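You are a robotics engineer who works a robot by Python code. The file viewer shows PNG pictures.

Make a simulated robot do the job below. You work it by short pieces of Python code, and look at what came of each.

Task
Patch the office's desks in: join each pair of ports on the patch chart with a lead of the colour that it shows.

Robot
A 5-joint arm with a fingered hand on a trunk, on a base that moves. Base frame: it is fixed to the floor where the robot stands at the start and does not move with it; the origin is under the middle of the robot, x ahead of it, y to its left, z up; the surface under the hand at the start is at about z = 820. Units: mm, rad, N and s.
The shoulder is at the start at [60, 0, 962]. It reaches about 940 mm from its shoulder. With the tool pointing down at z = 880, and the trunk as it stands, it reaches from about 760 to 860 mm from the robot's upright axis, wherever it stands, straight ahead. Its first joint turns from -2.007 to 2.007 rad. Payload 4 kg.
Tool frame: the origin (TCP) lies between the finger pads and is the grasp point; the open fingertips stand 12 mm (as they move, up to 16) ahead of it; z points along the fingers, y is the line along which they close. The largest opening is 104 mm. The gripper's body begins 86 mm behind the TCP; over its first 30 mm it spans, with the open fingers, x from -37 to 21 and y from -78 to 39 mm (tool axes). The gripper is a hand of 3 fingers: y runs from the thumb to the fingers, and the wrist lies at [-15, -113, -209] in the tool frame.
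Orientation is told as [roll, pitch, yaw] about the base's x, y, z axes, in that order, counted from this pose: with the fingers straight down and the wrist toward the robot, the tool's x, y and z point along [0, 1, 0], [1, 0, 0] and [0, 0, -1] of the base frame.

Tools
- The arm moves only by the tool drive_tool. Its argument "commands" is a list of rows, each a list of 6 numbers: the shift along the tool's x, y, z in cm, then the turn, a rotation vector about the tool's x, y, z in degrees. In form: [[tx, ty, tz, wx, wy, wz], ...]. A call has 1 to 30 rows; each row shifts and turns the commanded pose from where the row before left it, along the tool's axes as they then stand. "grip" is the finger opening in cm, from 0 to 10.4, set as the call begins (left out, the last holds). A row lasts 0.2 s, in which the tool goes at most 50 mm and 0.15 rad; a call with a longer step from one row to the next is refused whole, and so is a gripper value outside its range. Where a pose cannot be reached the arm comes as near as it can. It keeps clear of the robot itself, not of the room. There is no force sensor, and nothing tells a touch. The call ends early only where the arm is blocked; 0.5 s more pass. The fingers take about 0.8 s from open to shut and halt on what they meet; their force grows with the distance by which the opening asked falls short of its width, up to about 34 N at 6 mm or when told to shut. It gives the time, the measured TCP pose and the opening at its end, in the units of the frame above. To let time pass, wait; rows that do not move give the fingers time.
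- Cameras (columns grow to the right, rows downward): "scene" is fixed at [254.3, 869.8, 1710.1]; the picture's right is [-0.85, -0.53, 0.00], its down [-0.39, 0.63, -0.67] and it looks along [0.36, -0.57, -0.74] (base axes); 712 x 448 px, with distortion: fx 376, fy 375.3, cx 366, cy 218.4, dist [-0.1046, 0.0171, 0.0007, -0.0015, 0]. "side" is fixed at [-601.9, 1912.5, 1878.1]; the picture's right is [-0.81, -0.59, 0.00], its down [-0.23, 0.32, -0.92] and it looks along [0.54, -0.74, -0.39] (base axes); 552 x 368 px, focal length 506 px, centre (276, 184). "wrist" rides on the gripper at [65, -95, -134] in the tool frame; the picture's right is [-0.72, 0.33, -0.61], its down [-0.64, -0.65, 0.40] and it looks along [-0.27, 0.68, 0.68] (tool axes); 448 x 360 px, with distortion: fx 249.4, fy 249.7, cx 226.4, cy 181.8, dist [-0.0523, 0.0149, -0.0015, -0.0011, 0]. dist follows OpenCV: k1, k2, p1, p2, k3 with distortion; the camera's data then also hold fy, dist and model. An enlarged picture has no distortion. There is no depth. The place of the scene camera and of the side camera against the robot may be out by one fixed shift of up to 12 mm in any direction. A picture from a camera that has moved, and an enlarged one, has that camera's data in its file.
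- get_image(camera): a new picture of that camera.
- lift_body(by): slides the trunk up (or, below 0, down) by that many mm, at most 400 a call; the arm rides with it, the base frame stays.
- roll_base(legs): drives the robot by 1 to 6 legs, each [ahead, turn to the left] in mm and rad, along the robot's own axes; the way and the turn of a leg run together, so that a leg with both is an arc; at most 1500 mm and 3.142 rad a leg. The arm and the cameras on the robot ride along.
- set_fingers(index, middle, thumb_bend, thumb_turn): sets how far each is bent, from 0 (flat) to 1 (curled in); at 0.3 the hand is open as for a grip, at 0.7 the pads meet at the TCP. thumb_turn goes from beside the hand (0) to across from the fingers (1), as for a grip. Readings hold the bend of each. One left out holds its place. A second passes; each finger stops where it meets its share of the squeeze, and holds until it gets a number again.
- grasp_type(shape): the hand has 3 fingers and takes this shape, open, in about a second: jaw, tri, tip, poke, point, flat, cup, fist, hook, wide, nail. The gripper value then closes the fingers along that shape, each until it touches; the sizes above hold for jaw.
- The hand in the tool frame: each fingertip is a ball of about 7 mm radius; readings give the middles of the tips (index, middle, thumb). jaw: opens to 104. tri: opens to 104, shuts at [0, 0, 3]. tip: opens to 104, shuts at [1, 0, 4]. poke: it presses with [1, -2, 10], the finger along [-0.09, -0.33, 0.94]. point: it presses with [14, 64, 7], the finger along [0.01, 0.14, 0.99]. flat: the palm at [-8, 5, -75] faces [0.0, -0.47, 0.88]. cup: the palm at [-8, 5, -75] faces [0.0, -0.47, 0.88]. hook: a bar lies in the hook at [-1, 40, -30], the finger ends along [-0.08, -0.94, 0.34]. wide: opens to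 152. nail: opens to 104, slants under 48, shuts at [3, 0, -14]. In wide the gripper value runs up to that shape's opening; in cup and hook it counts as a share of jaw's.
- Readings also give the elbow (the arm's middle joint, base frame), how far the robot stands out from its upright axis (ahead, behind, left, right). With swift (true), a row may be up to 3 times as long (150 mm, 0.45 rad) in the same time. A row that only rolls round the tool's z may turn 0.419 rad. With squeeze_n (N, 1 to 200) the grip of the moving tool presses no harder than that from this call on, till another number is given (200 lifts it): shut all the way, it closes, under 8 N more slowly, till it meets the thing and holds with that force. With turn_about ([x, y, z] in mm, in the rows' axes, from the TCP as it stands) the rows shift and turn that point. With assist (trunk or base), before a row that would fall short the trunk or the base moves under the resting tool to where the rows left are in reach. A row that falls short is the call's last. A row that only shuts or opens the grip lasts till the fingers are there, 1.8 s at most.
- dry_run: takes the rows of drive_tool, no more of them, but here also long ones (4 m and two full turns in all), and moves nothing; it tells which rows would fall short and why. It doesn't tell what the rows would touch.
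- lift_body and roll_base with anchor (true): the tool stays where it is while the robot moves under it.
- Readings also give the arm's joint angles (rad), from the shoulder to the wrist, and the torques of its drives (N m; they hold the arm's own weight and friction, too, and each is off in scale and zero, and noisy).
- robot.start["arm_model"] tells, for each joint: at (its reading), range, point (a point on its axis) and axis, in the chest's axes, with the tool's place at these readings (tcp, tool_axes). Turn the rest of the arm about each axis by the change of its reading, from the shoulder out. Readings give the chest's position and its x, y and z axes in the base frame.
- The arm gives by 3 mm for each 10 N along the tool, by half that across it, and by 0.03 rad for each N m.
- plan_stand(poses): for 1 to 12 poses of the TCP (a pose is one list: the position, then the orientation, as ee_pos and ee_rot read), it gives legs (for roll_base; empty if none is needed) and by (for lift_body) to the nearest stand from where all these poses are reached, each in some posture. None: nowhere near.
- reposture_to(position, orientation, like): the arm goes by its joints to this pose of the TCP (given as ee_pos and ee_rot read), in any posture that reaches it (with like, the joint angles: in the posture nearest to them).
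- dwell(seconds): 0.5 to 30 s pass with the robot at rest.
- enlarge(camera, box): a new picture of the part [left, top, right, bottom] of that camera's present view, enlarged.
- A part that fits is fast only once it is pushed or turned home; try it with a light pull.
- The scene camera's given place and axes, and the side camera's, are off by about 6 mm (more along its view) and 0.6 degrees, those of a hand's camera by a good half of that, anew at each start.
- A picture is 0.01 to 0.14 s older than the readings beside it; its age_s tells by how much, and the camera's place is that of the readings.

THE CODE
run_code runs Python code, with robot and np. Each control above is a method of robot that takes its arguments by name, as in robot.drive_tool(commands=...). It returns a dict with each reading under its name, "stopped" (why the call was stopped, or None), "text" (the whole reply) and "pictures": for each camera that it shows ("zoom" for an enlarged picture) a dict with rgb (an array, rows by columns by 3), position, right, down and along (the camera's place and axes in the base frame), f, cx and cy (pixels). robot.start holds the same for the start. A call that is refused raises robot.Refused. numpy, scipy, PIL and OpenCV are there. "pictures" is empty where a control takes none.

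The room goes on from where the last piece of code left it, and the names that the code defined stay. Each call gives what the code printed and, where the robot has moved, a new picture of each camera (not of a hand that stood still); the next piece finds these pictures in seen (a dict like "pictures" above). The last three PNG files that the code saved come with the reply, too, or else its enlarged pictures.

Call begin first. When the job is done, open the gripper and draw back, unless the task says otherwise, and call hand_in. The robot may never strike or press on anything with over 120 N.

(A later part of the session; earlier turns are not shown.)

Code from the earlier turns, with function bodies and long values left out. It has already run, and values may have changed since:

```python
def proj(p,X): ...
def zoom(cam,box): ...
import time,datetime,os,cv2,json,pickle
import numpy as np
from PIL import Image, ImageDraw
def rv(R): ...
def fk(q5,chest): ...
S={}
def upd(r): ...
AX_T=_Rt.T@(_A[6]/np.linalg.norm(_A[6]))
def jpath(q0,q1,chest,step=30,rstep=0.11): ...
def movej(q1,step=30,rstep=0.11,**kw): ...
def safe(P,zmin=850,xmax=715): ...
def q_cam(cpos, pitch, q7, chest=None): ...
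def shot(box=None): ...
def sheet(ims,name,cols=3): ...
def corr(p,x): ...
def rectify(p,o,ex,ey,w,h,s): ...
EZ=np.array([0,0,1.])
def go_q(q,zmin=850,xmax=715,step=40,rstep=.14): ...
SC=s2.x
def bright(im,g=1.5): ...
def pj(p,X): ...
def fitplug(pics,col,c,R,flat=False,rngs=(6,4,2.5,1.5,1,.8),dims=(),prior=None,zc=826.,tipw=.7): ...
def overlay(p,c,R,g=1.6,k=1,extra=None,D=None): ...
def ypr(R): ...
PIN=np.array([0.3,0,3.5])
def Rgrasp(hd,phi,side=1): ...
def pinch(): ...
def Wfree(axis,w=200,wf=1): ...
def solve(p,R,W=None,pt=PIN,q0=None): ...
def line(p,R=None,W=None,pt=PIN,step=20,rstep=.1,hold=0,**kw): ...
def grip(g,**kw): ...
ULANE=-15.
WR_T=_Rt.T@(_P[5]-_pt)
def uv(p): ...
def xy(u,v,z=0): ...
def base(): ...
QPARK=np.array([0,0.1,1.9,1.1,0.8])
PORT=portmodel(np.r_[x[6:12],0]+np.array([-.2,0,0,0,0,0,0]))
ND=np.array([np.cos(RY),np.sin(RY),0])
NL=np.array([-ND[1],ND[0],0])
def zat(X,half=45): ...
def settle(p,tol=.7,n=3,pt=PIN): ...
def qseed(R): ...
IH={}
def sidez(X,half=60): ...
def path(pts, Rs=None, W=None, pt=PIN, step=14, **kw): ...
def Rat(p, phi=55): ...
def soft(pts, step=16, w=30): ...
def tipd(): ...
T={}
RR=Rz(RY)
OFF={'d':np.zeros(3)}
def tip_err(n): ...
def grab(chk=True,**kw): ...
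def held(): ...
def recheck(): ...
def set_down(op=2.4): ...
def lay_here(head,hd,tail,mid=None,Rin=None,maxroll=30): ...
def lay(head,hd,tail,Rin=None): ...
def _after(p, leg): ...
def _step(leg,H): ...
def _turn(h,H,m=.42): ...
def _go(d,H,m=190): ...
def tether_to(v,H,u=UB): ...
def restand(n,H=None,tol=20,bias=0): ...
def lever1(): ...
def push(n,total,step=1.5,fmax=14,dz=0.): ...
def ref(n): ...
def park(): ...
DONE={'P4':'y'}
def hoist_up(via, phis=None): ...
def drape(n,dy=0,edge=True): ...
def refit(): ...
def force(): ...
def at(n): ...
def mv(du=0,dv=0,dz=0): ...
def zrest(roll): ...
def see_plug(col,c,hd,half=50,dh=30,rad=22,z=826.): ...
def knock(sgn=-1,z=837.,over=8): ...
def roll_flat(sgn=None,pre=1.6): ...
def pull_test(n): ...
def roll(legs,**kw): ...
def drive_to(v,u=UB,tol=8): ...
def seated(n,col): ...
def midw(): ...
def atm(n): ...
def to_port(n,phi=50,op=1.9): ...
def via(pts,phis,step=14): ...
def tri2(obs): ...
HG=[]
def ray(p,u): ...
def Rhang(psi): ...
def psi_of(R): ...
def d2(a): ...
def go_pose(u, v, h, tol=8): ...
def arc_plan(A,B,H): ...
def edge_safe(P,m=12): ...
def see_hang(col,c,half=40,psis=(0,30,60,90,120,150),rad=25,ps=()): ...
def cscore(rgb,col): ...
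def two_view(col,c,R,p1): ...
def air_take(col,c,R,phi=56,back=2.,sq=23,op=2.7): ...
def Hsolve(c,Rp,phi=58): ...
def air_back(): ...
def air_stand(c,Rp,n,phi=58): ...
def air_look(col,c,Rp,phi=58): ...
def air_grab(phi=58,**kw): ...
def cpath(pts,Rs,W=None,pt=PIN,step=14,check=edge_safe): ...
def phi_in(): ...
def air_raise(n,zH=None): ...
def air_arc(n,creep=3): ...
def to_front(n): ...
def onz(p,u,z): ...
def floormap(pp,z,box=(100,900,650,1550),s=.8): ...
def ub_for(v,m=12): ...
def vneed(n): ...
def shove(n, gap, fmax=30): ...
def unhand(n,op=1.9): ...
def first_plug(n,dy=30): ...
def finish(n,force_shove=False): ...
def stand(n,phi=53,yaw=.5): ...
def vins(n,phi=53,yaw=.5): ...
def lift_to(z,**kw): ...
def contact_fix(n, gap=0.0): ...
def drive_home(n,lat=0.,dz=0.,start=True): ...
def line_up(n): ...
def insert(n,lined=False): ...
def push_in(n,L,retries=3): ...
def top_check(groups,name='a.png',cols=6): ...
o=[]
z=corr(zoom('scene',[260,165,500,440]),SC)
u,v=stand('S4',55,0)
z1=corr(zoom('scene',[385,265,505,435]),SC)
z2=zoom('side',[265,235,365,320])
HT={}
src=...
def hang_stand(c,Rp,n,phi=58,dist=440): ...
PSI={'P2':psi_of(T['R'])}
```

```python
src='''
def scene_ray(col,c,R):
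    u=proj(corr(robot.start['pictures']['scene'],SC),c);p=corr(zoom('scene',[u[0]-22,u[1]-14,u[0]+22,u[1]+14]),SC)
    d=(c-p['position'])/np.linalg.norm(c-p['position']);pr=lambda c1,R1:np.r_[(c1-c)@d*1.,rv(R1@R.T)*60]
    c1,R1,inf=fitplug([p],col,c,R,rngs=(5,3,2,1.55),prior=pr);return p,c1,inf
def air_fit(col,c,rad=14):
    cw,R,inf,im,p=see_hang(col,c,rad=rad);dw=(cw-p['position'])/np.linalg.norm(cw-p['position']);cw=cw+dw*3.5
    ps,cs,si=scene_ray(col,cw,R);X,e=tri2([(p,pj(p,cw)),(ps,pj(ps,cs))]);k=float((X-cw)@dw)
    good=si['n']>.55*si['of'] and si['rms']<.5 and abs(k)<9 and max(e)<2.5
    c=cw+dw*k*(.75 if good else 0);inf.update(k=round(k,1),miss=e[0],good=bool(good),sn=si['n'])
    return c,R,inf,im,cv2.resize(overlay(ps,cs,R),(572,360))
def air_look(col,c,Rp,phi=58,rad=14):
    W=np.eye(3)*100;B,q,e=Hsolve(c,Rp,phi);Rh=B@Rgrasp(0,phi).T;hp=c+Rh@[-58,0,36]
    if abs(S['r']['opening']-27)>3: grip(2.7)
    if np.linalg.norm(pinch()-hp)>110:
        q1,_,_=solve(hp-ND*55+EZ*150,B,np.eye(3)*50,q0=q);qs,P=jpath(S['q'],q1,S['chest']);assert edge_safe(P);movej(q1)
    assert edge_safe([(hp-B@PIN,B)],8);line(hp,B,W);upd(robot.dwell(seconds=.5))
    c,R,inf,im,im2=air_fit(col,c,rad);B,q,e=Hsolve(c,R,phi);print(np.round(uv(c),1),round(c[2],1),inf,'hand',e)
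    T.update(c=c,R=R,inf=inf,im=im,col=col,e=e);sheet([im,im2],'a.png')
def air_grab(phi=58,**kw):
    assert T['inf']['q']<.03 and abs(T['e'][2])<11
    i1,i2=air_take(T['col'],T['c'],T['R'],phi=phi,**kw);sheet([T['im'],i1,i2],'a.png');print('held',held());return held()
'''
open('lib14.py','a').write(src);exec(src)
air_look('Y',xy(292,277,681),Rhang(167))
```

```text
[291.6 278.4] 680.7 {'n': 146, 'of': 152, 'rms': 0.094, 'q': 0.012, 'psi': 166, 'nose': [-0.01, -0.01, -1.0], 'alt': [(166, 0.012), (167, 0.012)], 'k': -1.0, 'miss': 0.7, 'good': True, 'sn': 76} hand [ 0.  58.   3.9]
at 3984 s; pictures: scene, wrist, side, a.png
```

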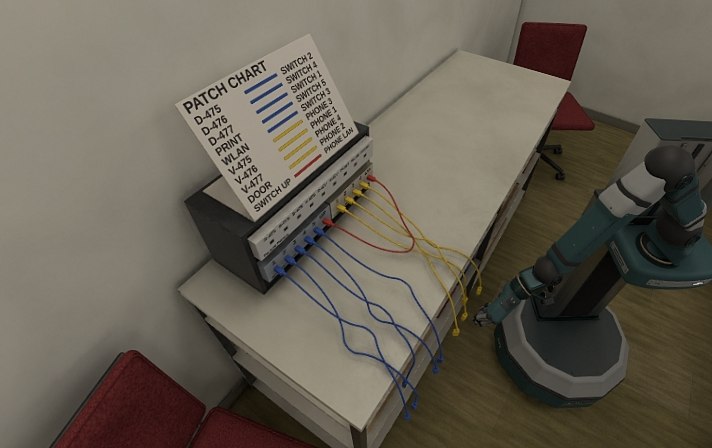

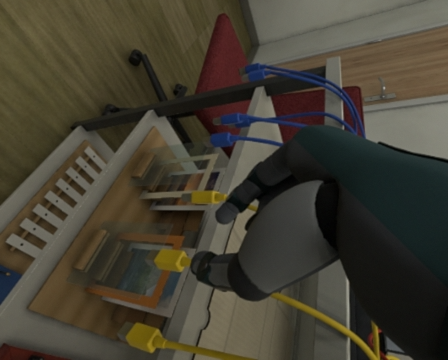

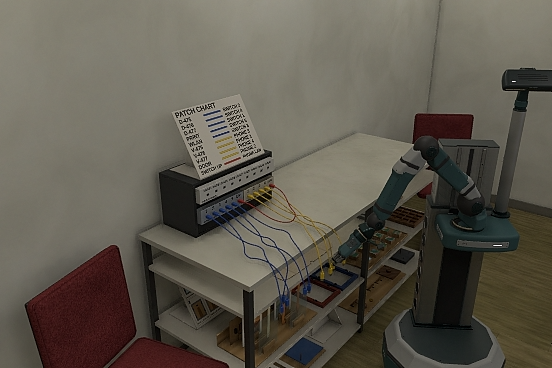

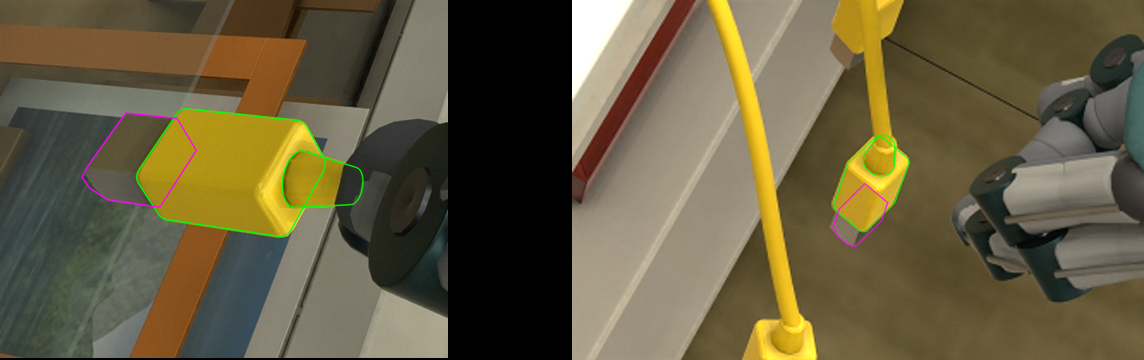

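```python
for k,col in (('P3','Y'),('P1','Y'),('S5','b'),('S4','b')):
    try:
        cc,RR_,ii,_,_=see_hang(col,HT[k],rad=14);PSI[k]=psi_of(RR_);print(k,np.round(uv(cc)),round(cc[2]),ii['psi'],ii['q'],ii['alt'])
    except Exception as ex: print(k,ex)
n='DOOR';assert air_grab() and refit()
air_raise(n);print(refit())
sheet([sidez([500,250,930],70),bright(zoom('scene',[320,150,520,350])['rgb'])],'b.png',2)
```

```text
P3 [314. 218.] 667 157 0.012 [(157, 0.012), (157, 0.013)]
P1 [286. 344.] 695 124 0.014 [(124, 0.014), (132, 0.025)]
S5 [285. 431.] 687 105 0.009 [(105, 0.009), (105, 0.015)]
S4 [282. 467.] 691 139 0.021 [(156, 0.034), (157, 0.034)]
hand vs plug [ 0.  58.   3.9]
{'n': 84, 'of': 153, 'rms': 0.074, 'yaw': 3.0, 'phi': 48.3, 'roll': 1.2, 'pinch': [-2.1, -0.2, -0.9], 'tips': 24.5}
held True
{'n': 82, 'of': 153, 'rms': 0.08, 'yaw': 3.1, 'phi': 48.3, 'roll': 1.1, 'pinch': [-2.0, -0.2, -1.0], 'tips': 24.5}
H [506. 220.] C [506. 220.] r 721 plug [73.7  0.2 -0.1]
{'n': 83, 'of': 153, 'rms': 0.078, 'yaw': 1.2, 'phi': 45.6, 'roll': 2.3, 'pinch': [-1.2, -0.1, -0.5], 'tips': 24.6}
True
at 3999 s; pictures: scene, wrist, side, a.png, b.png
```

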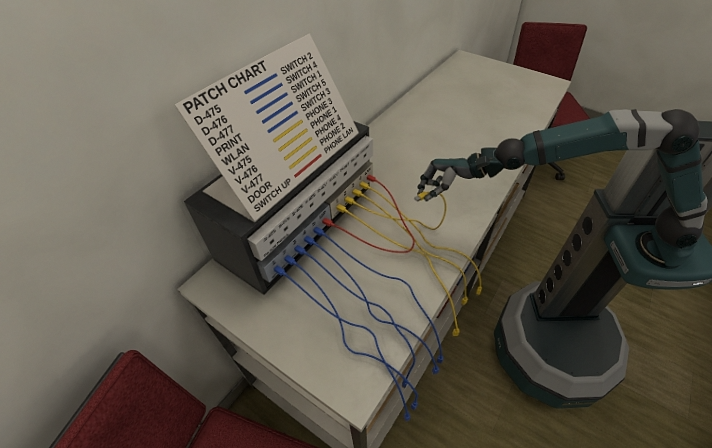

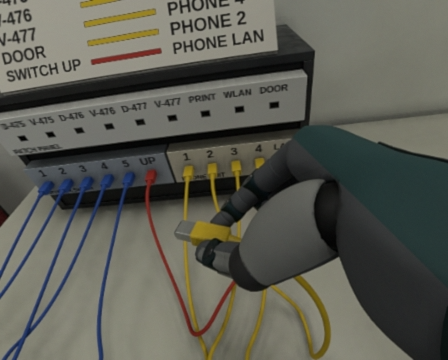

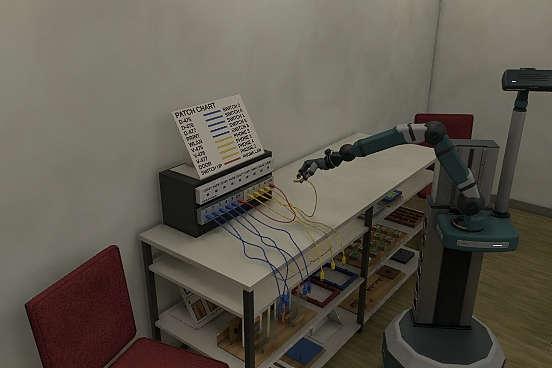

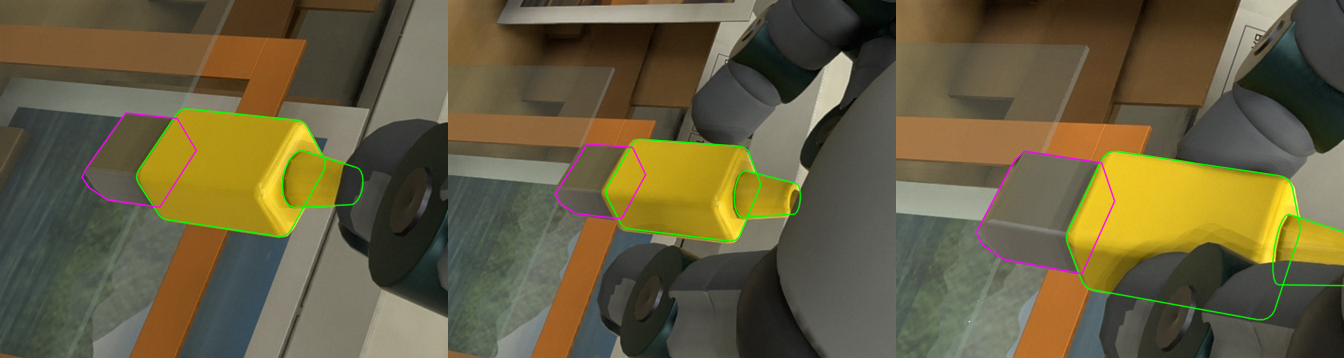

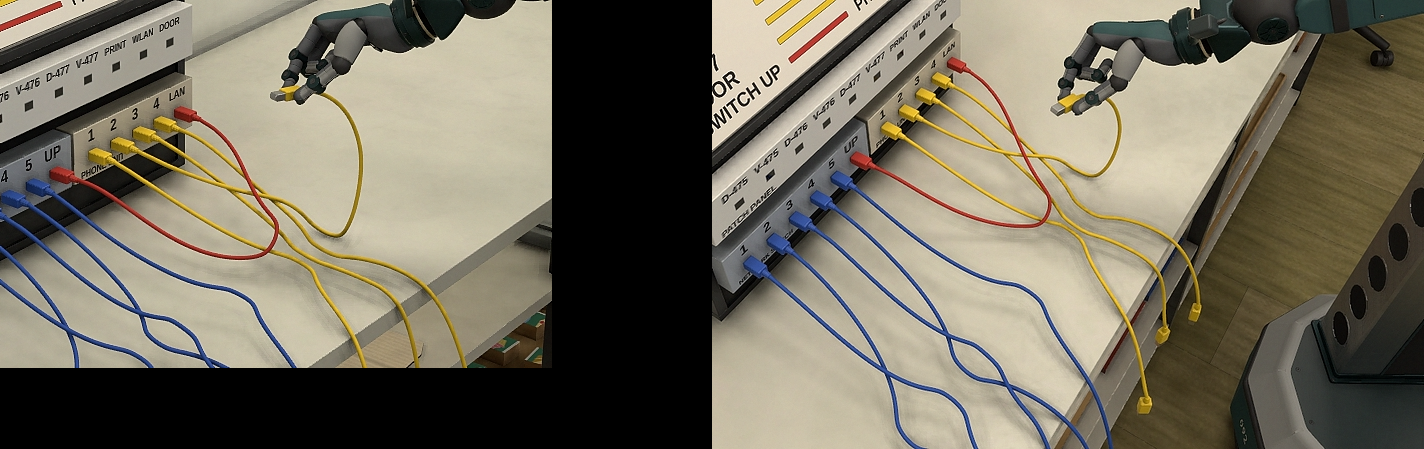

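```python
src='''
def air_arc(n,creep=2):
    r,C=T['arc'];H=T['H'];dz=1080-S['chest'][2]
    if dz>20: soft([H-EZ*dz*.3]);lift_to(1080);soft([H])
    u,v=stand(n,max(phi_in()-creep,46),1.);b=base();a0=np.arctan2(*(b[:2]-C)[::-1])%(2*np.pi)
    a1=np.pi-np.arcsin(min(.95,(v-C[1])/r));a1=max(a1,np.arccos(np.clip((ULANE-10-C[0])/r,-1,1)));dl=a1-a0
    m=int(np.ceil(abs(dl)/.8));roll([[-r*dl/m,dl/m]]*m);assert held();print('arc end',np.round(base(),2),'want',round(u),round(v))
    H=xy(min(uv(H)[0],520),(uv(H)[1]+uv(PORT[n])[1]+60)/2,H[2]);T['H']=H
    if abs(v-base()[1])>25: tether_to(v,H,u=min(u,ULANE))
    else: _turn(0,H)
    _go(ub_for(base()[1])-base()[0]-1,H)
    print(np.round(base(),2),refit(),np.round(vneed(n)))
def to_front(n):
    P=PORT[n];p=P-ND*105+EZ*(35 if P[2]<950 else 15);path([p],[Rat(p,max(50,phi_in()))],Wfree(EZ,60,10),step=14)
def cords(): sheet([sidez([560,330,930],75),bright(zoom('scene',[260,130,520,400])['rgb'])],'c.png',2)
'''
open('lib14.py','a').write(src);exec(src)
air_arc(n);to_front(n);print(refit(),np.round(vneed(n)));cords()
```

```text
arc end [-17.78 698.46   0.82] want 44 748
{'n': 84, 'of': 156, 'rms': 0.078, 'yaw': 1.1, 'phi': 43.1, 'roll': 2.3, 'pinch': [-2.2, 0.2, -0.3], 'tips': 22.6}
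[ 44.27 749.47  -0.  ] True [804. 702. -50.]
{'n': 84, 'of': 156, 'rms': 0.088, 'yaw': 0.8, 'phi': 43.1, 'roll': 1.9, 'pinch': [-2.2, 0.2, -0.3], 'tips': 22.6}
True [796. 699. -49.]
at 4040 s; pictures: scene, wrist, side, c.png
```

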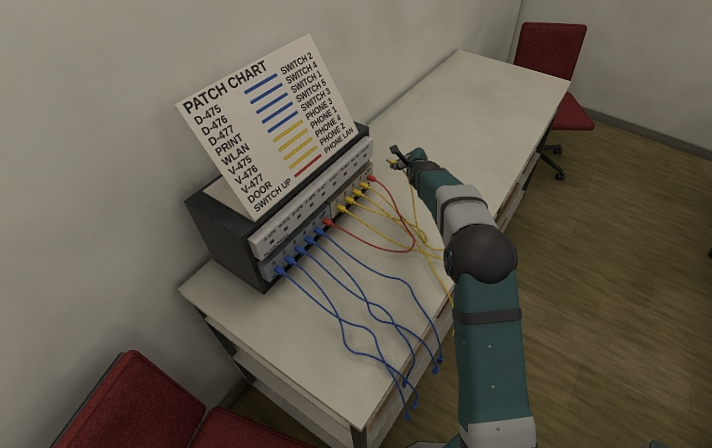

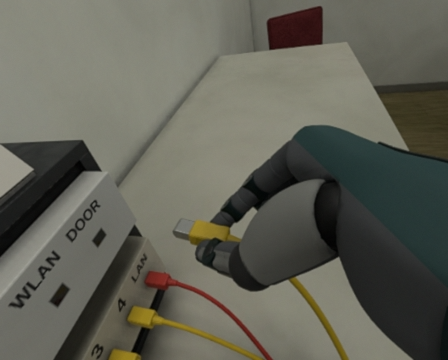

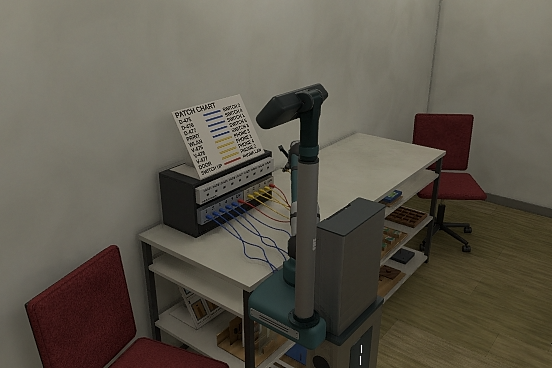

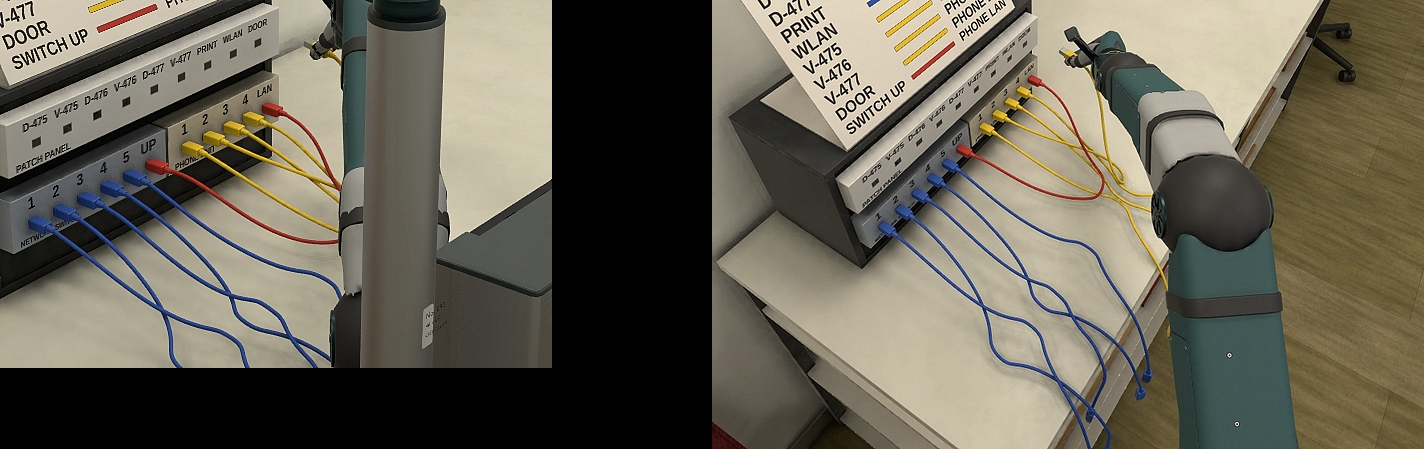

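```python
print(insert(n));cords()
```

```text
DOOR tip [-45.8   -1.84   0.56] ang [-0.   0.1 -0. ] off [-0.   0.7 -0.5] ['DOOR'] [84, 0.068, 0.8, 42.8, 1.9, [-2.3, 0.2, -0.3]]
DOOR tip [-13.59   0.29  -0.5 ] ang [ 0.4  0.5 -0.7] off [ 0.1 -0.9  0.8] ['DOOR'] [71, 0.085, 0.0, 45.8, 2.1, [-2.2, 0.1, -0.6]]
DOOR tip [-11.25  -1.06  -1.67] ang [ 0.7  0.3 -0.6] off [ 0.2 -0.3  0.7] ['DOOR'] [71, 0.084, 0.0, 45.8, 2.2, [-2.2, 0.2, -0.6]]
DOOR tip [-11.37   1.26   1.19] ang [ 0.8  0.1 -0.8] off [ 0.2 -0.9  1. ] ['DOOR'] [69, 0.087, 0.1, 45.8, 2.2, [-2.2, 0.2, -0.6]]
-32.8/1.4/-1.8:0 -29.4/1.3/-1.8:0 -26.0/0.6/-1.7:0 -25.8/0.6/-2.0:0 -25.3/0.5/-2.3:2 -24.6/-1.1/-1.7:4 -24.3/1.4/-2.2:4 -21.3/0.6/-1.2:4 -21.4/1.6/-1.8:5 -21.1/1.3/-1.6:6 -20.1/-0.7/-1.0:8 -18.7/-0.2/-2.4:9 -18.4/-0.3/-2.1:9 -17.7/-1.3/-1.7:14 -16.2/-1.0/-0.9:13 -15.8/-1.2/-0.9:15 -15.8/-2.0/-0.3:15 -15.4/-1.9/-0.5:17 | full -15.2
pull -3.2 N moved -0.5
DOOR gap 4.5 [-0.5  0.3] [ 2.1  0.  -0.1] {'n': 114, 'of': 157, 'rms': 0.159} []
-40.3/0.9/2.9:1 -40.6/0.9/1.7:3 -39.7/1.7/-0.3:4 -37.4/0.2/1.1:3 -37.0/0.6/2.9:4 -36.9/0.6/2.9:5 -34.3/0.5/0.8:9 -33.6/-1.1/1.6:11 -33.2/-1.1/1.7:13 -31.8/-0.0/0.3:14 -31.4/-0.1/0.3:18 -31.3/-0.1/0.3:20 -31.6/-0.2/2.0:22 -30.6/-1.4/0.9:21 -30.5/-1.7/0.6:22 -29.5/-2.6/1.3:26 19.3
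DOOR gap 1.3 [ 1.  -0.6] [-0.6 -1.   0.2] {'n': 115, 'of': 158, 'rms': 0.279} []
-36.9/0.8/1.6:-0 -35.8/1.0/3.1:2 -34.9/-0.7/2.2:2 -34.7/-0.0/1.7:3 -34.0/-0.0/2.4:4 -33.6/-0.2/2.2:5 -32.1/0.8/3.0:7 -32.3/0.4/1.4:10 -32.2/0.3/1.3:10 -32.1/0.3/1.2:13 -30.9/-0.5/2.0:17 -30.6/-0.5/1.9:19 -30.5/-0.9/2.0:19 16.7
DOOR gap -0.2 [0.1 0. ] [ 1.  -0.8 -0.3] {'n': 116, 'of': 159, 'rms': 0.173} []
True
at 4103 s; pictures: scene, wrist, side, b.png, c.png
```

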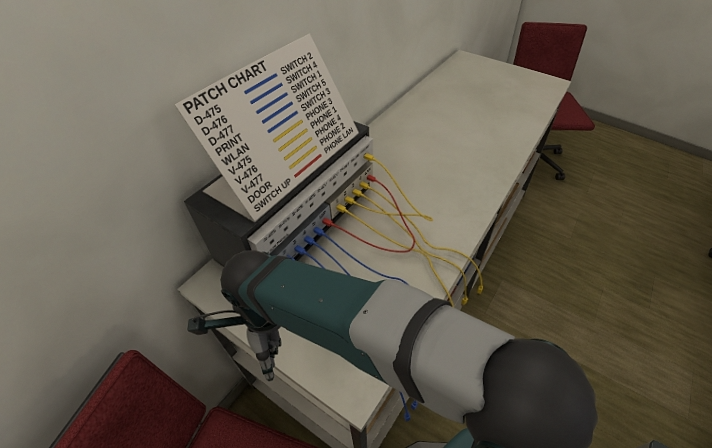

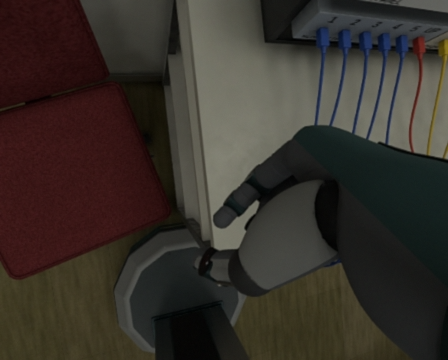

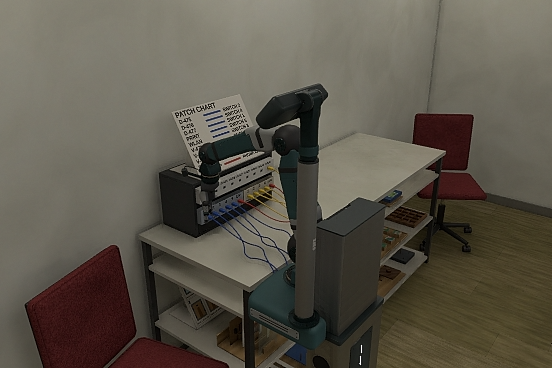

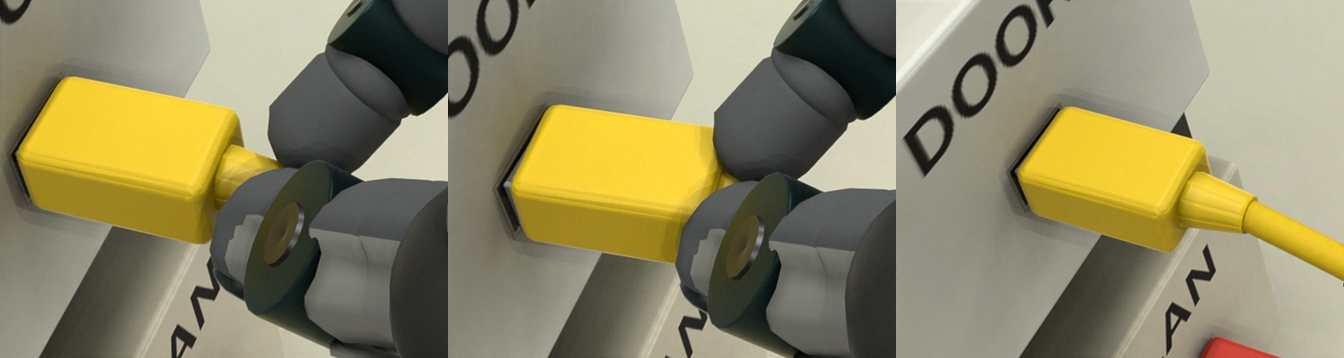

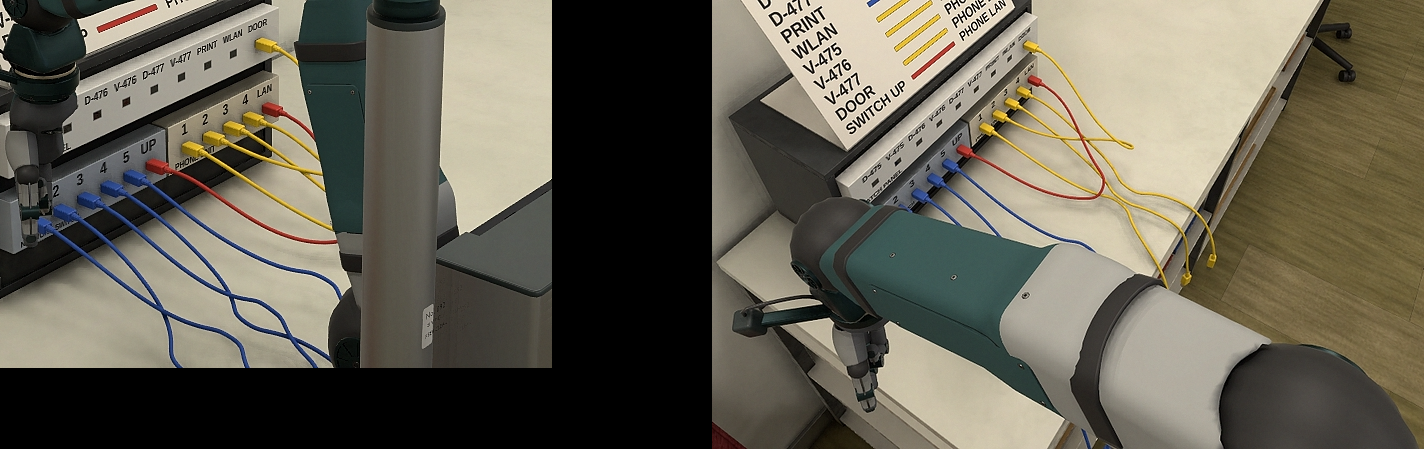

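```python
src='''
def shove(n,gap,fmax=28):
    # fingertips behind the plug's body, push it home
    W=to_port(n,phi=54);R=S['R'].copy();off=lambda:S['R'].T@(midw()-S['p'])
    p=PORT[n]+OFF['d']*.5-ND*(gap+12.7+21.5)-EZ*1.2
    line(p+EZ*16,R,W,pt=off(),step=10);line(p,R,W,pt=off(),step=5);settle(p,tol=1.,n=2,pt=off())
    grip(.5,squeeze_n=30);L=[];hi=0;i1=bright(shot([160,205,240,269])['rgb'],1.8)
    for k in range(28):
        a=atm(n);f=force();L.append('%.1f/%.1f/%.1f:%.0f'%(*a,f));hi=hi+1 if (f>14 and a[0]>-31.2) else 0
        if f>fmax or hi>=3 or a[0]>-26: break
        mv(1.4,float(np.clip(-a[1],-1,1))*.4,float(np.clip(-a[2],-1,1))*.5)
    print(' '.join(L),tipd());i2=bright(shot([160,205,240,269])['rgb'],1.8)
    unhand(n);im=seated(n,DONE.get(n) or IH['col'].lower());sheet([i1,i2,im],'b.png')
def survey(keys):
    ims=[];grip(2.7)
    for k in keys:
        c=HT[k];col='b' if k[0]=='S' else 'Y';sh=uv(S['chest'])+60*d2(base()[2]);be=np.degrees(np.arctan2(*(uv(c)-sh)[::-1]))
        Rg=Rhang(be+125)@Rgrasp(0,58);hp=c+Rhang(be+125)@[-75,0,25]-ND*55
        q,ep,er=solve(hp,Rg,Wfree(EZ,300,5),q0=qseed(Rg));assert np.linalg.norm(ep)<2
        if np.linalg.norm(pinch()-hp)>200: q1,_,_=solve(hp-ND*30+EZ*170,Rg,Wfree(EZ,300,5),q0=q);qs,P=jpath(S['q'],q1,S['chest']);assert edge_safe(P);movej(q1)
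        qs,P=jpath(S['q'],q,S['chest']);assert edge_safe(P,40);movej(q)
        c1,R,inf,im,im2=air_fit(col,c,12);HT[k]=c1;PSI[k]=psi_of(R);ims.append(cv2.putText(im,k,(5,25),0,.8,(255,255,255),2))
        print(k,np.round(uv(c1),1),round(c1[2]),inf)
    sheet(ims,'a.png',3)
'''
open('lib14.py','a').write(src);exec(src)
go_pose(-270,100,0.3,tol=20);lift_to(980)
survey(['S1','S2','S3','S4','S5','P1','P3','P4'])
```

```text
S1 [289.5 621.6] 686 {'n': 152, 'of': 152, 'rms': 0.071, 'q': 0.005, 'psi': 234, 'nose': [-0.0, -0.0, -1.0], 'alt': [(54, 0.005), (54, 0.005)], 'k': -0.2, 'miss': 1.0, 'good': True, 'sn': 83}
S2 [287.5 590.7] 699 {'n': 152, 'of': 153, 'rms': 0.074, 'q': 0.006, 'psi': 174, 'nose': [0.0, 0.01, -1.0], 'alt': [(174, 0.006), (174, 0.006)], 'k': 0.6, 'miss': 1.1, 'good': True, 'sn': 83}
S3 [340.9 544.3] 668 {'n': 144, 'of': 147, 'rms': 0.107, 'q': 0.013, 'psi': 191, 'nose': [0.01, 0.01, -1.0], 'alt': [(11, 0.013), (121, 0.028)], 'k': 0.9, 'miss': 1.3, 'good': True, 'sn': 68}
S4 [286.2 474.4] 688 {'n': 130, 'of': 141, 'rms': 0.109, 'q': 0.018, 'psi': 141, 'nose': [0.01, 0.01, -1.0], 'alt': [(141, 0.018), (141, 0.018)], 'k': 2.0, 'miss': 1.0, 'good': True, 'sn': 78}
S5 [290.5 437.1] 682 {'n': 104, 'of': 131, 'rms': 0.072, 'q': 0.023, 'psi': 108, 'nose': [0.05, 0.01, -1.0], 'alt': [(108, 0.023), (96, 0.033)], 'k': 5.0, 'miss': 1.2, 'good': True, 'sn': 76}
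P1 [289.6 345.3] 692 {'n': 103, 'of': 136, 'rms': 0.082, 'q': 0.027, 'psi': 124, 'nose': [-0.01, -0.0, -1.0], 'alt': [(124, 0.027), (14, 0.046)], 'k': -1.9, 'miss': 1.0, 'good': True, 'sn': 79}
P3 [315.  219.4] 666 {'n': 124, 'of': 142, 'rms': 0.091, 'q': 0.019, 'psi': 156, 'nose': [0.0, 0.01, -1.0], 'alt': [(156, 0.019), (42, 0.029)], 'k': 0.7, 'miss': 0.5, 'good': True, 'sn': 78}
P4 [288.9 164.9] 684 {'n': 118, 'of': 147, 'rms': 0.079, 'q': 0.023, 'psi': 195, 'nose': [-0.07, 0.01, -1.0], 'alt': [(15, 0.023), (15, 0.023)], 'k': -3.9, 'miss': 1.2, 'good': True, 'sn': 86}
at 4134 s; pictures: scene, wrist, side, a.png
```

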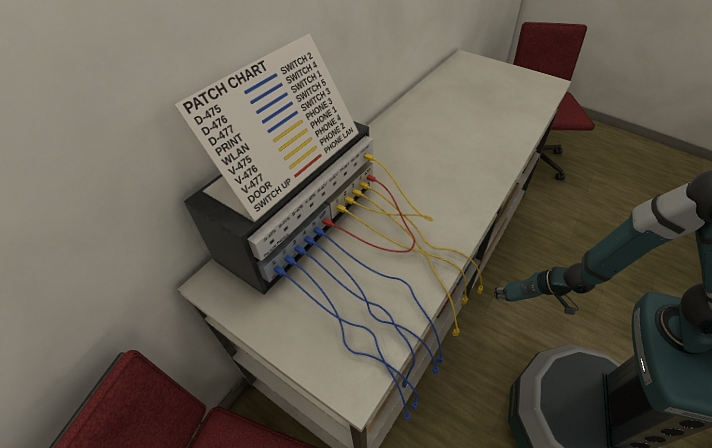

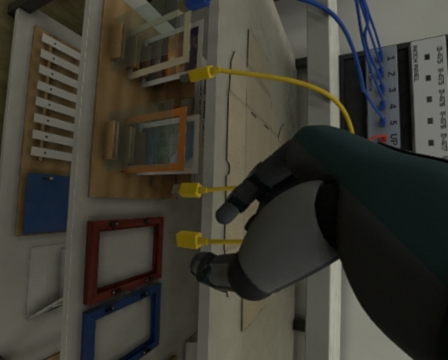

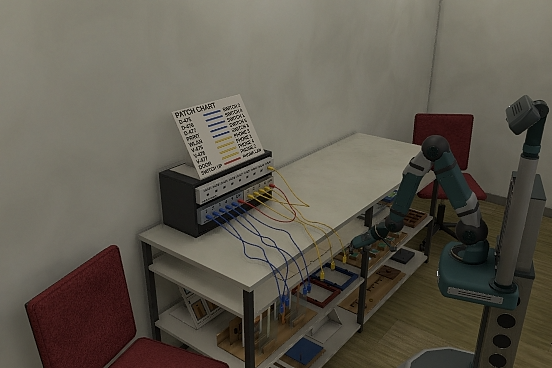

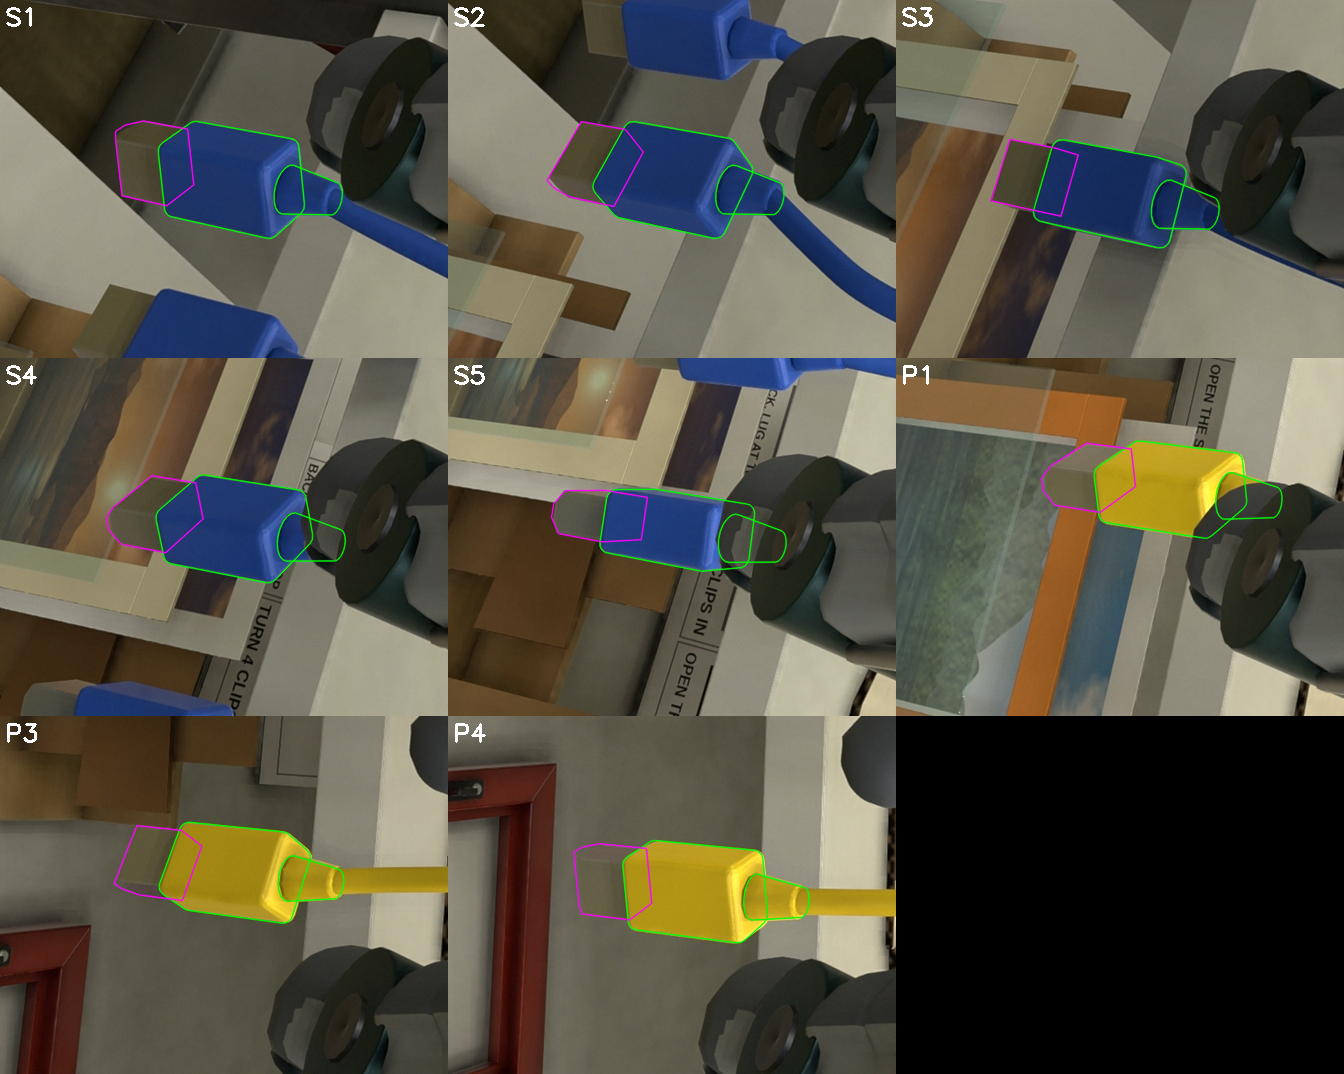

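```python
soft([pinch()+EZ*200-ND*20],step=30)
n='V475';k='P3';air_stand(HT[k],Rhang(PSI[k]),n,phi=63);air_look('Y',HT[k],Rhang(PSI[k]),phi=63)
ok=air_grab(phi=63);print(refit())
```

```text
stand [-117. -144.] 430 [132.  35. -91.] [502. 419.] 837
[316.6 218.3] 665.5 {'n': 131, 'of': 144, 'rms': 0.105, 'q': 0.018, 'psi': 157, 'nose': [-0.02, -0.0, -1.0], 'alt': [(157, 0.018), (157, 0.019)], 'k': -1.7, 'miss': 1.2, 'good': True, 'sn': 77} hand [-0.  63.  -1.3]
hand vs plug [-0.  63.  -1.3]
{'n': 71, 'of': 149, 'rms': 0.07, 'yaw': 7.3, 'phi': 64.2, 'roll': 1.2, 'pinch': [-1.5, 0.1, 1.9], 'tips': 24.8}
held True
{'n': 70, 'of': 148, 'rms': 0.076, 'yaw': 7.3, 'phi': 64.1, 'roll': 1.1, 'pinch': [-1.6, 0.2, 2.1], 'tips': 24.8}
True
at 4166 s; pictures: scene, wrist, side, a.png
```

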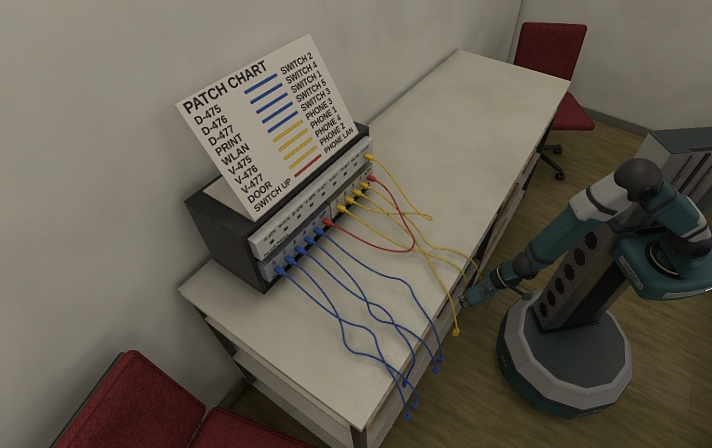

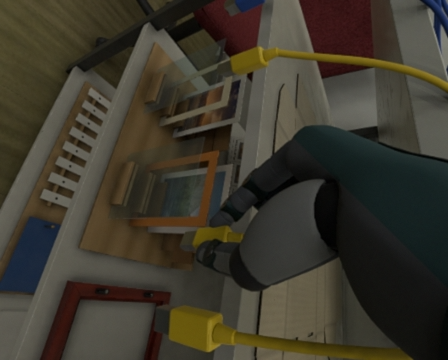

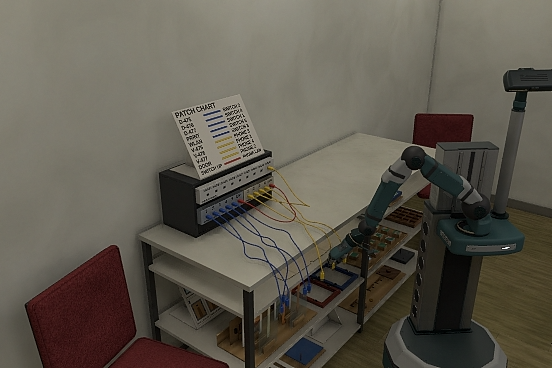

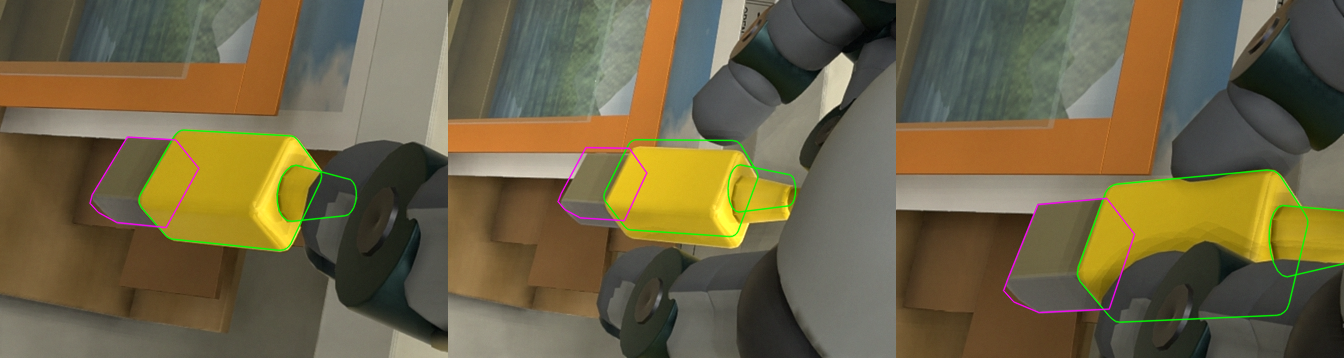

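```python
src='''
def air_raise(n,zH=None,out=270):
    u,v=uv(pinch());z=pinch()[2];b=base();Bv=np.array([-50,vins(n,55,1)-10])
    hd=d2(b[2]);nn=np.array([hd[1],-hd[0]]);d=Bv-b[:2];r=d@d/(2*d@nn);C=b[:2]+r*nn;T['arc']=(r,C)
    H=np.r_[min(C[0],540),C[1]];zH=zH or max(990,PORT[n][2]+20);f0=phi_in()
    pts=[xy(min(u-12,out+12),v+3,z+22),xy(out,v+10,830),xy(315,v+5,930),xy((290+H[0])/2+20,(v+H[1])/2,zH-10),xy(*H,zH)]
    cpath(pts,[Rat(p,f0+f) for p,f in zip(pts,(-88,-62,-30,-8,0))],check=lambda P:edge_safe(P[3:]));T['H']=pts[-1]
    print('H',np.round(H),'C',np.round(C),'r',round(r),'plug',ypr(RR.T@S['R']@IH['R']))
'''
open('lib14.py','a').write(src);exec(src)
air_raise(n);print(refit());cords()
```

```text
H [494. 420.] C [494. 420.] r 832 plug [81.7  0.2 -3.5]
{'n': 73, 'of': 149, 'rms': 0.106, 'yaw': 5.4, 'phi': 61.9, 'roll': 3.3, 'pinch': [-1.6, 0.3, 2.1], 'tips': 24.8}
True
at 4177 s; pictures: scene, wrist, side, c.png
```

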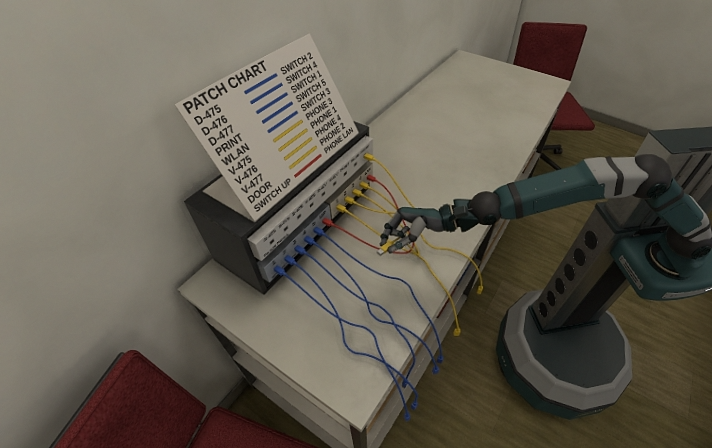

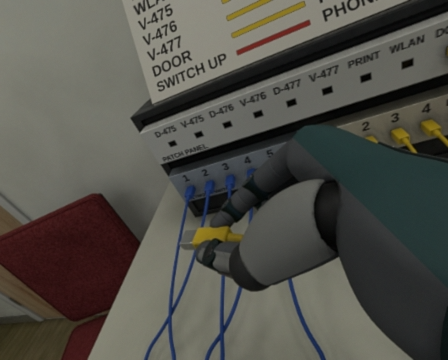

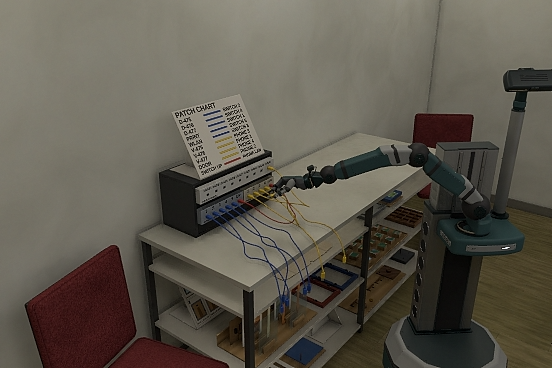

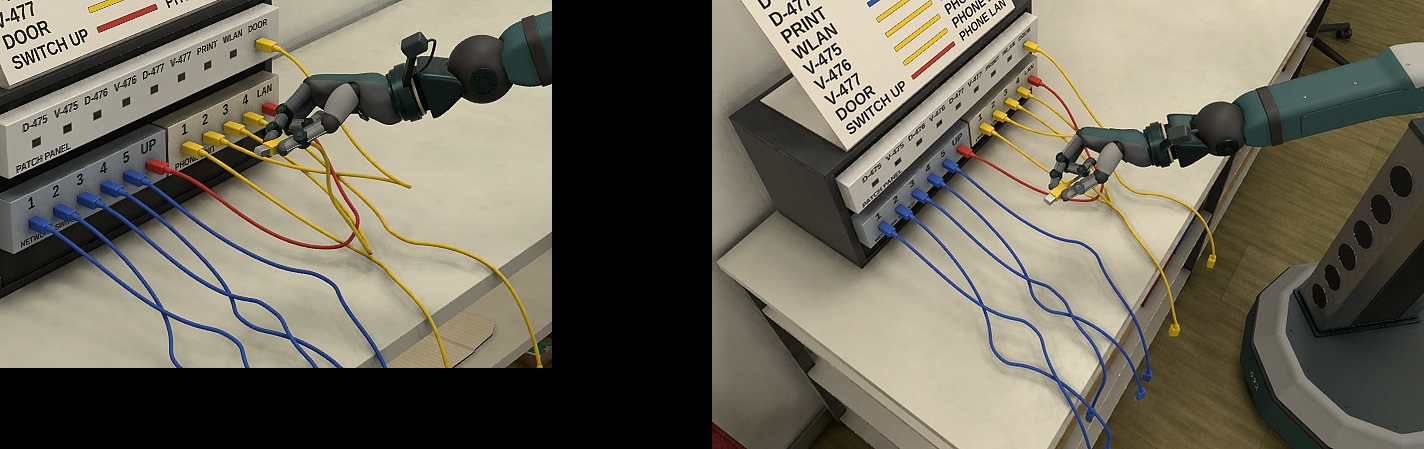

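```python
air_arc(n,creep=4);to_front(n);print(refit(),np.round(vneed(n)));cords()
```

```text
arc end [ -85.62 1041.55    0.77] want 28 1030
{'n': 79, 'of': 148, 'rms': 0.083, 'yaw': 3.8, 'phi': 57.9, 'roll': 0.6, 'pinch': [-2.1, 0.5, 1.5], 'tips': 23.6}
[  23.18 1041.45   -0.  ] True [1059.  630.  -45.]
{'n': 77, 'of': 148, 'rms': 0.089, 'yaw': 3.8, 'phi': 57.9, 'roll': 1.3, 'pinch': [-2.4, 0.7, 1.8], 'tips': 23.6}
True [1063.  632.  -45.]
at 4202 s; pictures: scene, wrist, side, c.png
```

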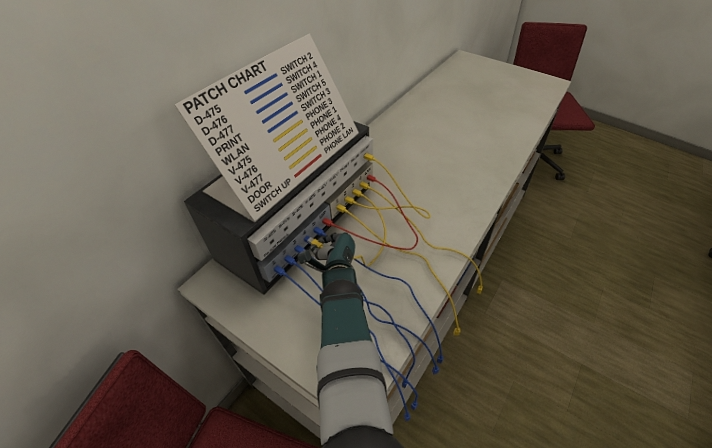

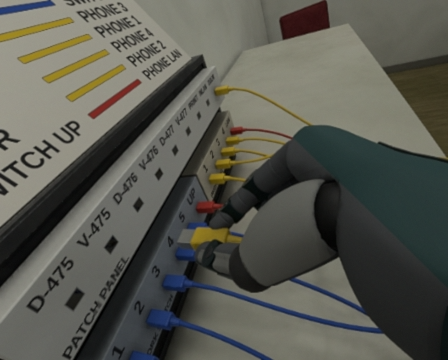

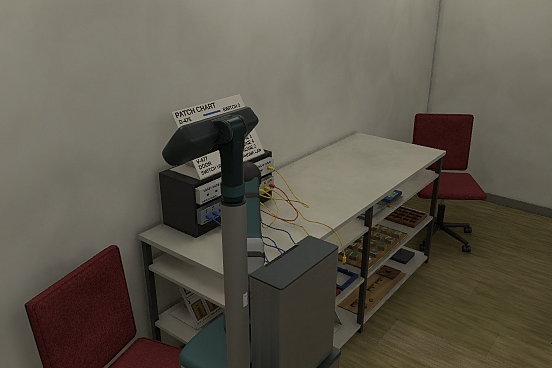

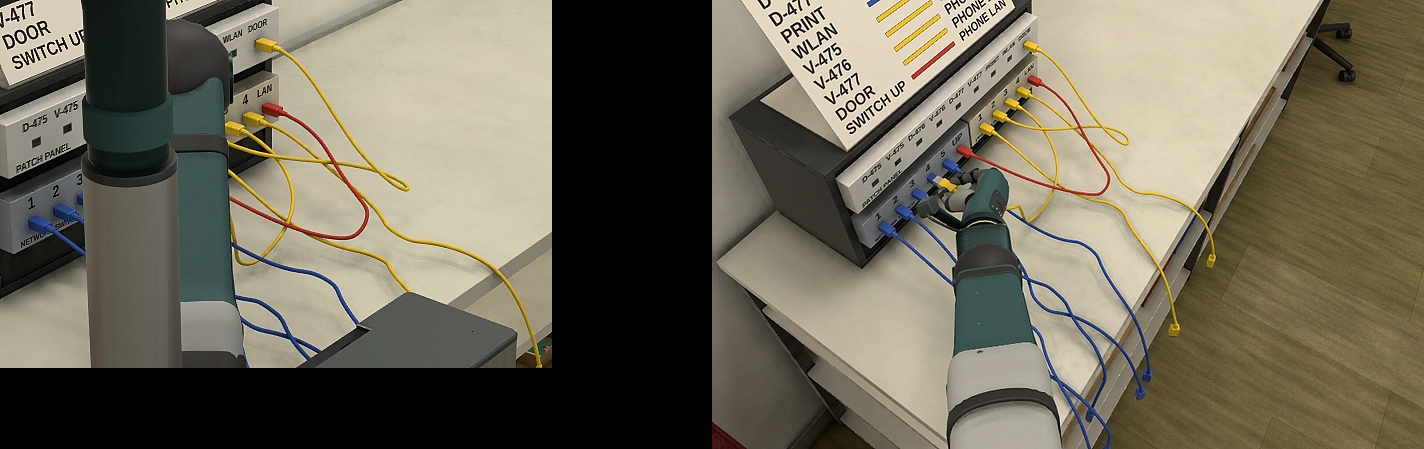

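```python
print(insert(n));roll([[-200,0]]);cords()
```

```text
V475 tip [-42.57  -1.89   2.15] ang [-0.4  2.9 -0. ] off [-0.3 -0.2 -1. ] ['V475'] [77, 0.085, 3.9, 58.0, 1.3, [-2.2, 0.6, 1.6]]
V475 tip [-15.59   1.77  -1.64] ang [-6.5  1.   4.5] off [0.1 0.  0.4] ['V475'] [79, 0.099, 8.9, 59.9, -2.8, [-2.1, 0.5, 2.1]]
V475 tip [-11.27   0.76   3.01] ang [ 0.3 -5.1  4.1] off [-0.2 -0.4 -0.3] ['V475'] [60, 0.098, 8.3, 54.0, 3.1, [-1.5, 0.7, 1.8]]
V475 tip [-10.3    0.09   0.44] ang [-1.9 -1.2  1.3] off [-0.   0.7 -0.6] ['V475'] [63, 0.101, 5.3, 58.1, -0.3, [-1.9, 0.7, 1.8]]
-31.3/-4.1/0.3:1 -27.9/-3.7/0.9:2 -27.0/-4.7/1.8:3 -26.8/-4.9/1.4:3 -27.6/-4.1/0.9:8 -27.9/-4.1/0.6:4 -27.9/-4.1/1.2:4 -29.4/-4.2/0.8:1 [fix 2.4 -0.8 42] -31.2/-2.6/-1.3:0 -30.7/-2.0/0.5:1 -29.4/-2.5/-1.0:0 -26.9/-2.2/-1.1:-0 -27.5/-2.8/1.2:1 -26.0/-2.3/0.5:3 -24.8/-1.9/1.3:6 -24.4/-1.6/1.3:7 -22.8/-1.4/0.3:7 -21.5/-1.5/1.1:7 -21.1/-1.8/0.9:7 -21.4/-2.6/0.5:10 -19.8/-2.7/-0.3:12 -18.4/-2.7/1.3:12 -18.9/-0.7/1.5:12 -18.4/-0.8/1.6:15 -14.2/-1.9/0.7:12 -13.9/-2.0/0.6:11 -13.7/-1.9/0.7:15 | full -14.6
pull -5.0 N moved -0.8
V475 gap 1.0 [ 0.4 -0.2] [ 0.1 -1.1  0.2] {'n': 100, 'of': 151, 'rms': 0.223} []
True
at 4238 s; pictures: scene, wrist, side, b.png, c.png
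```

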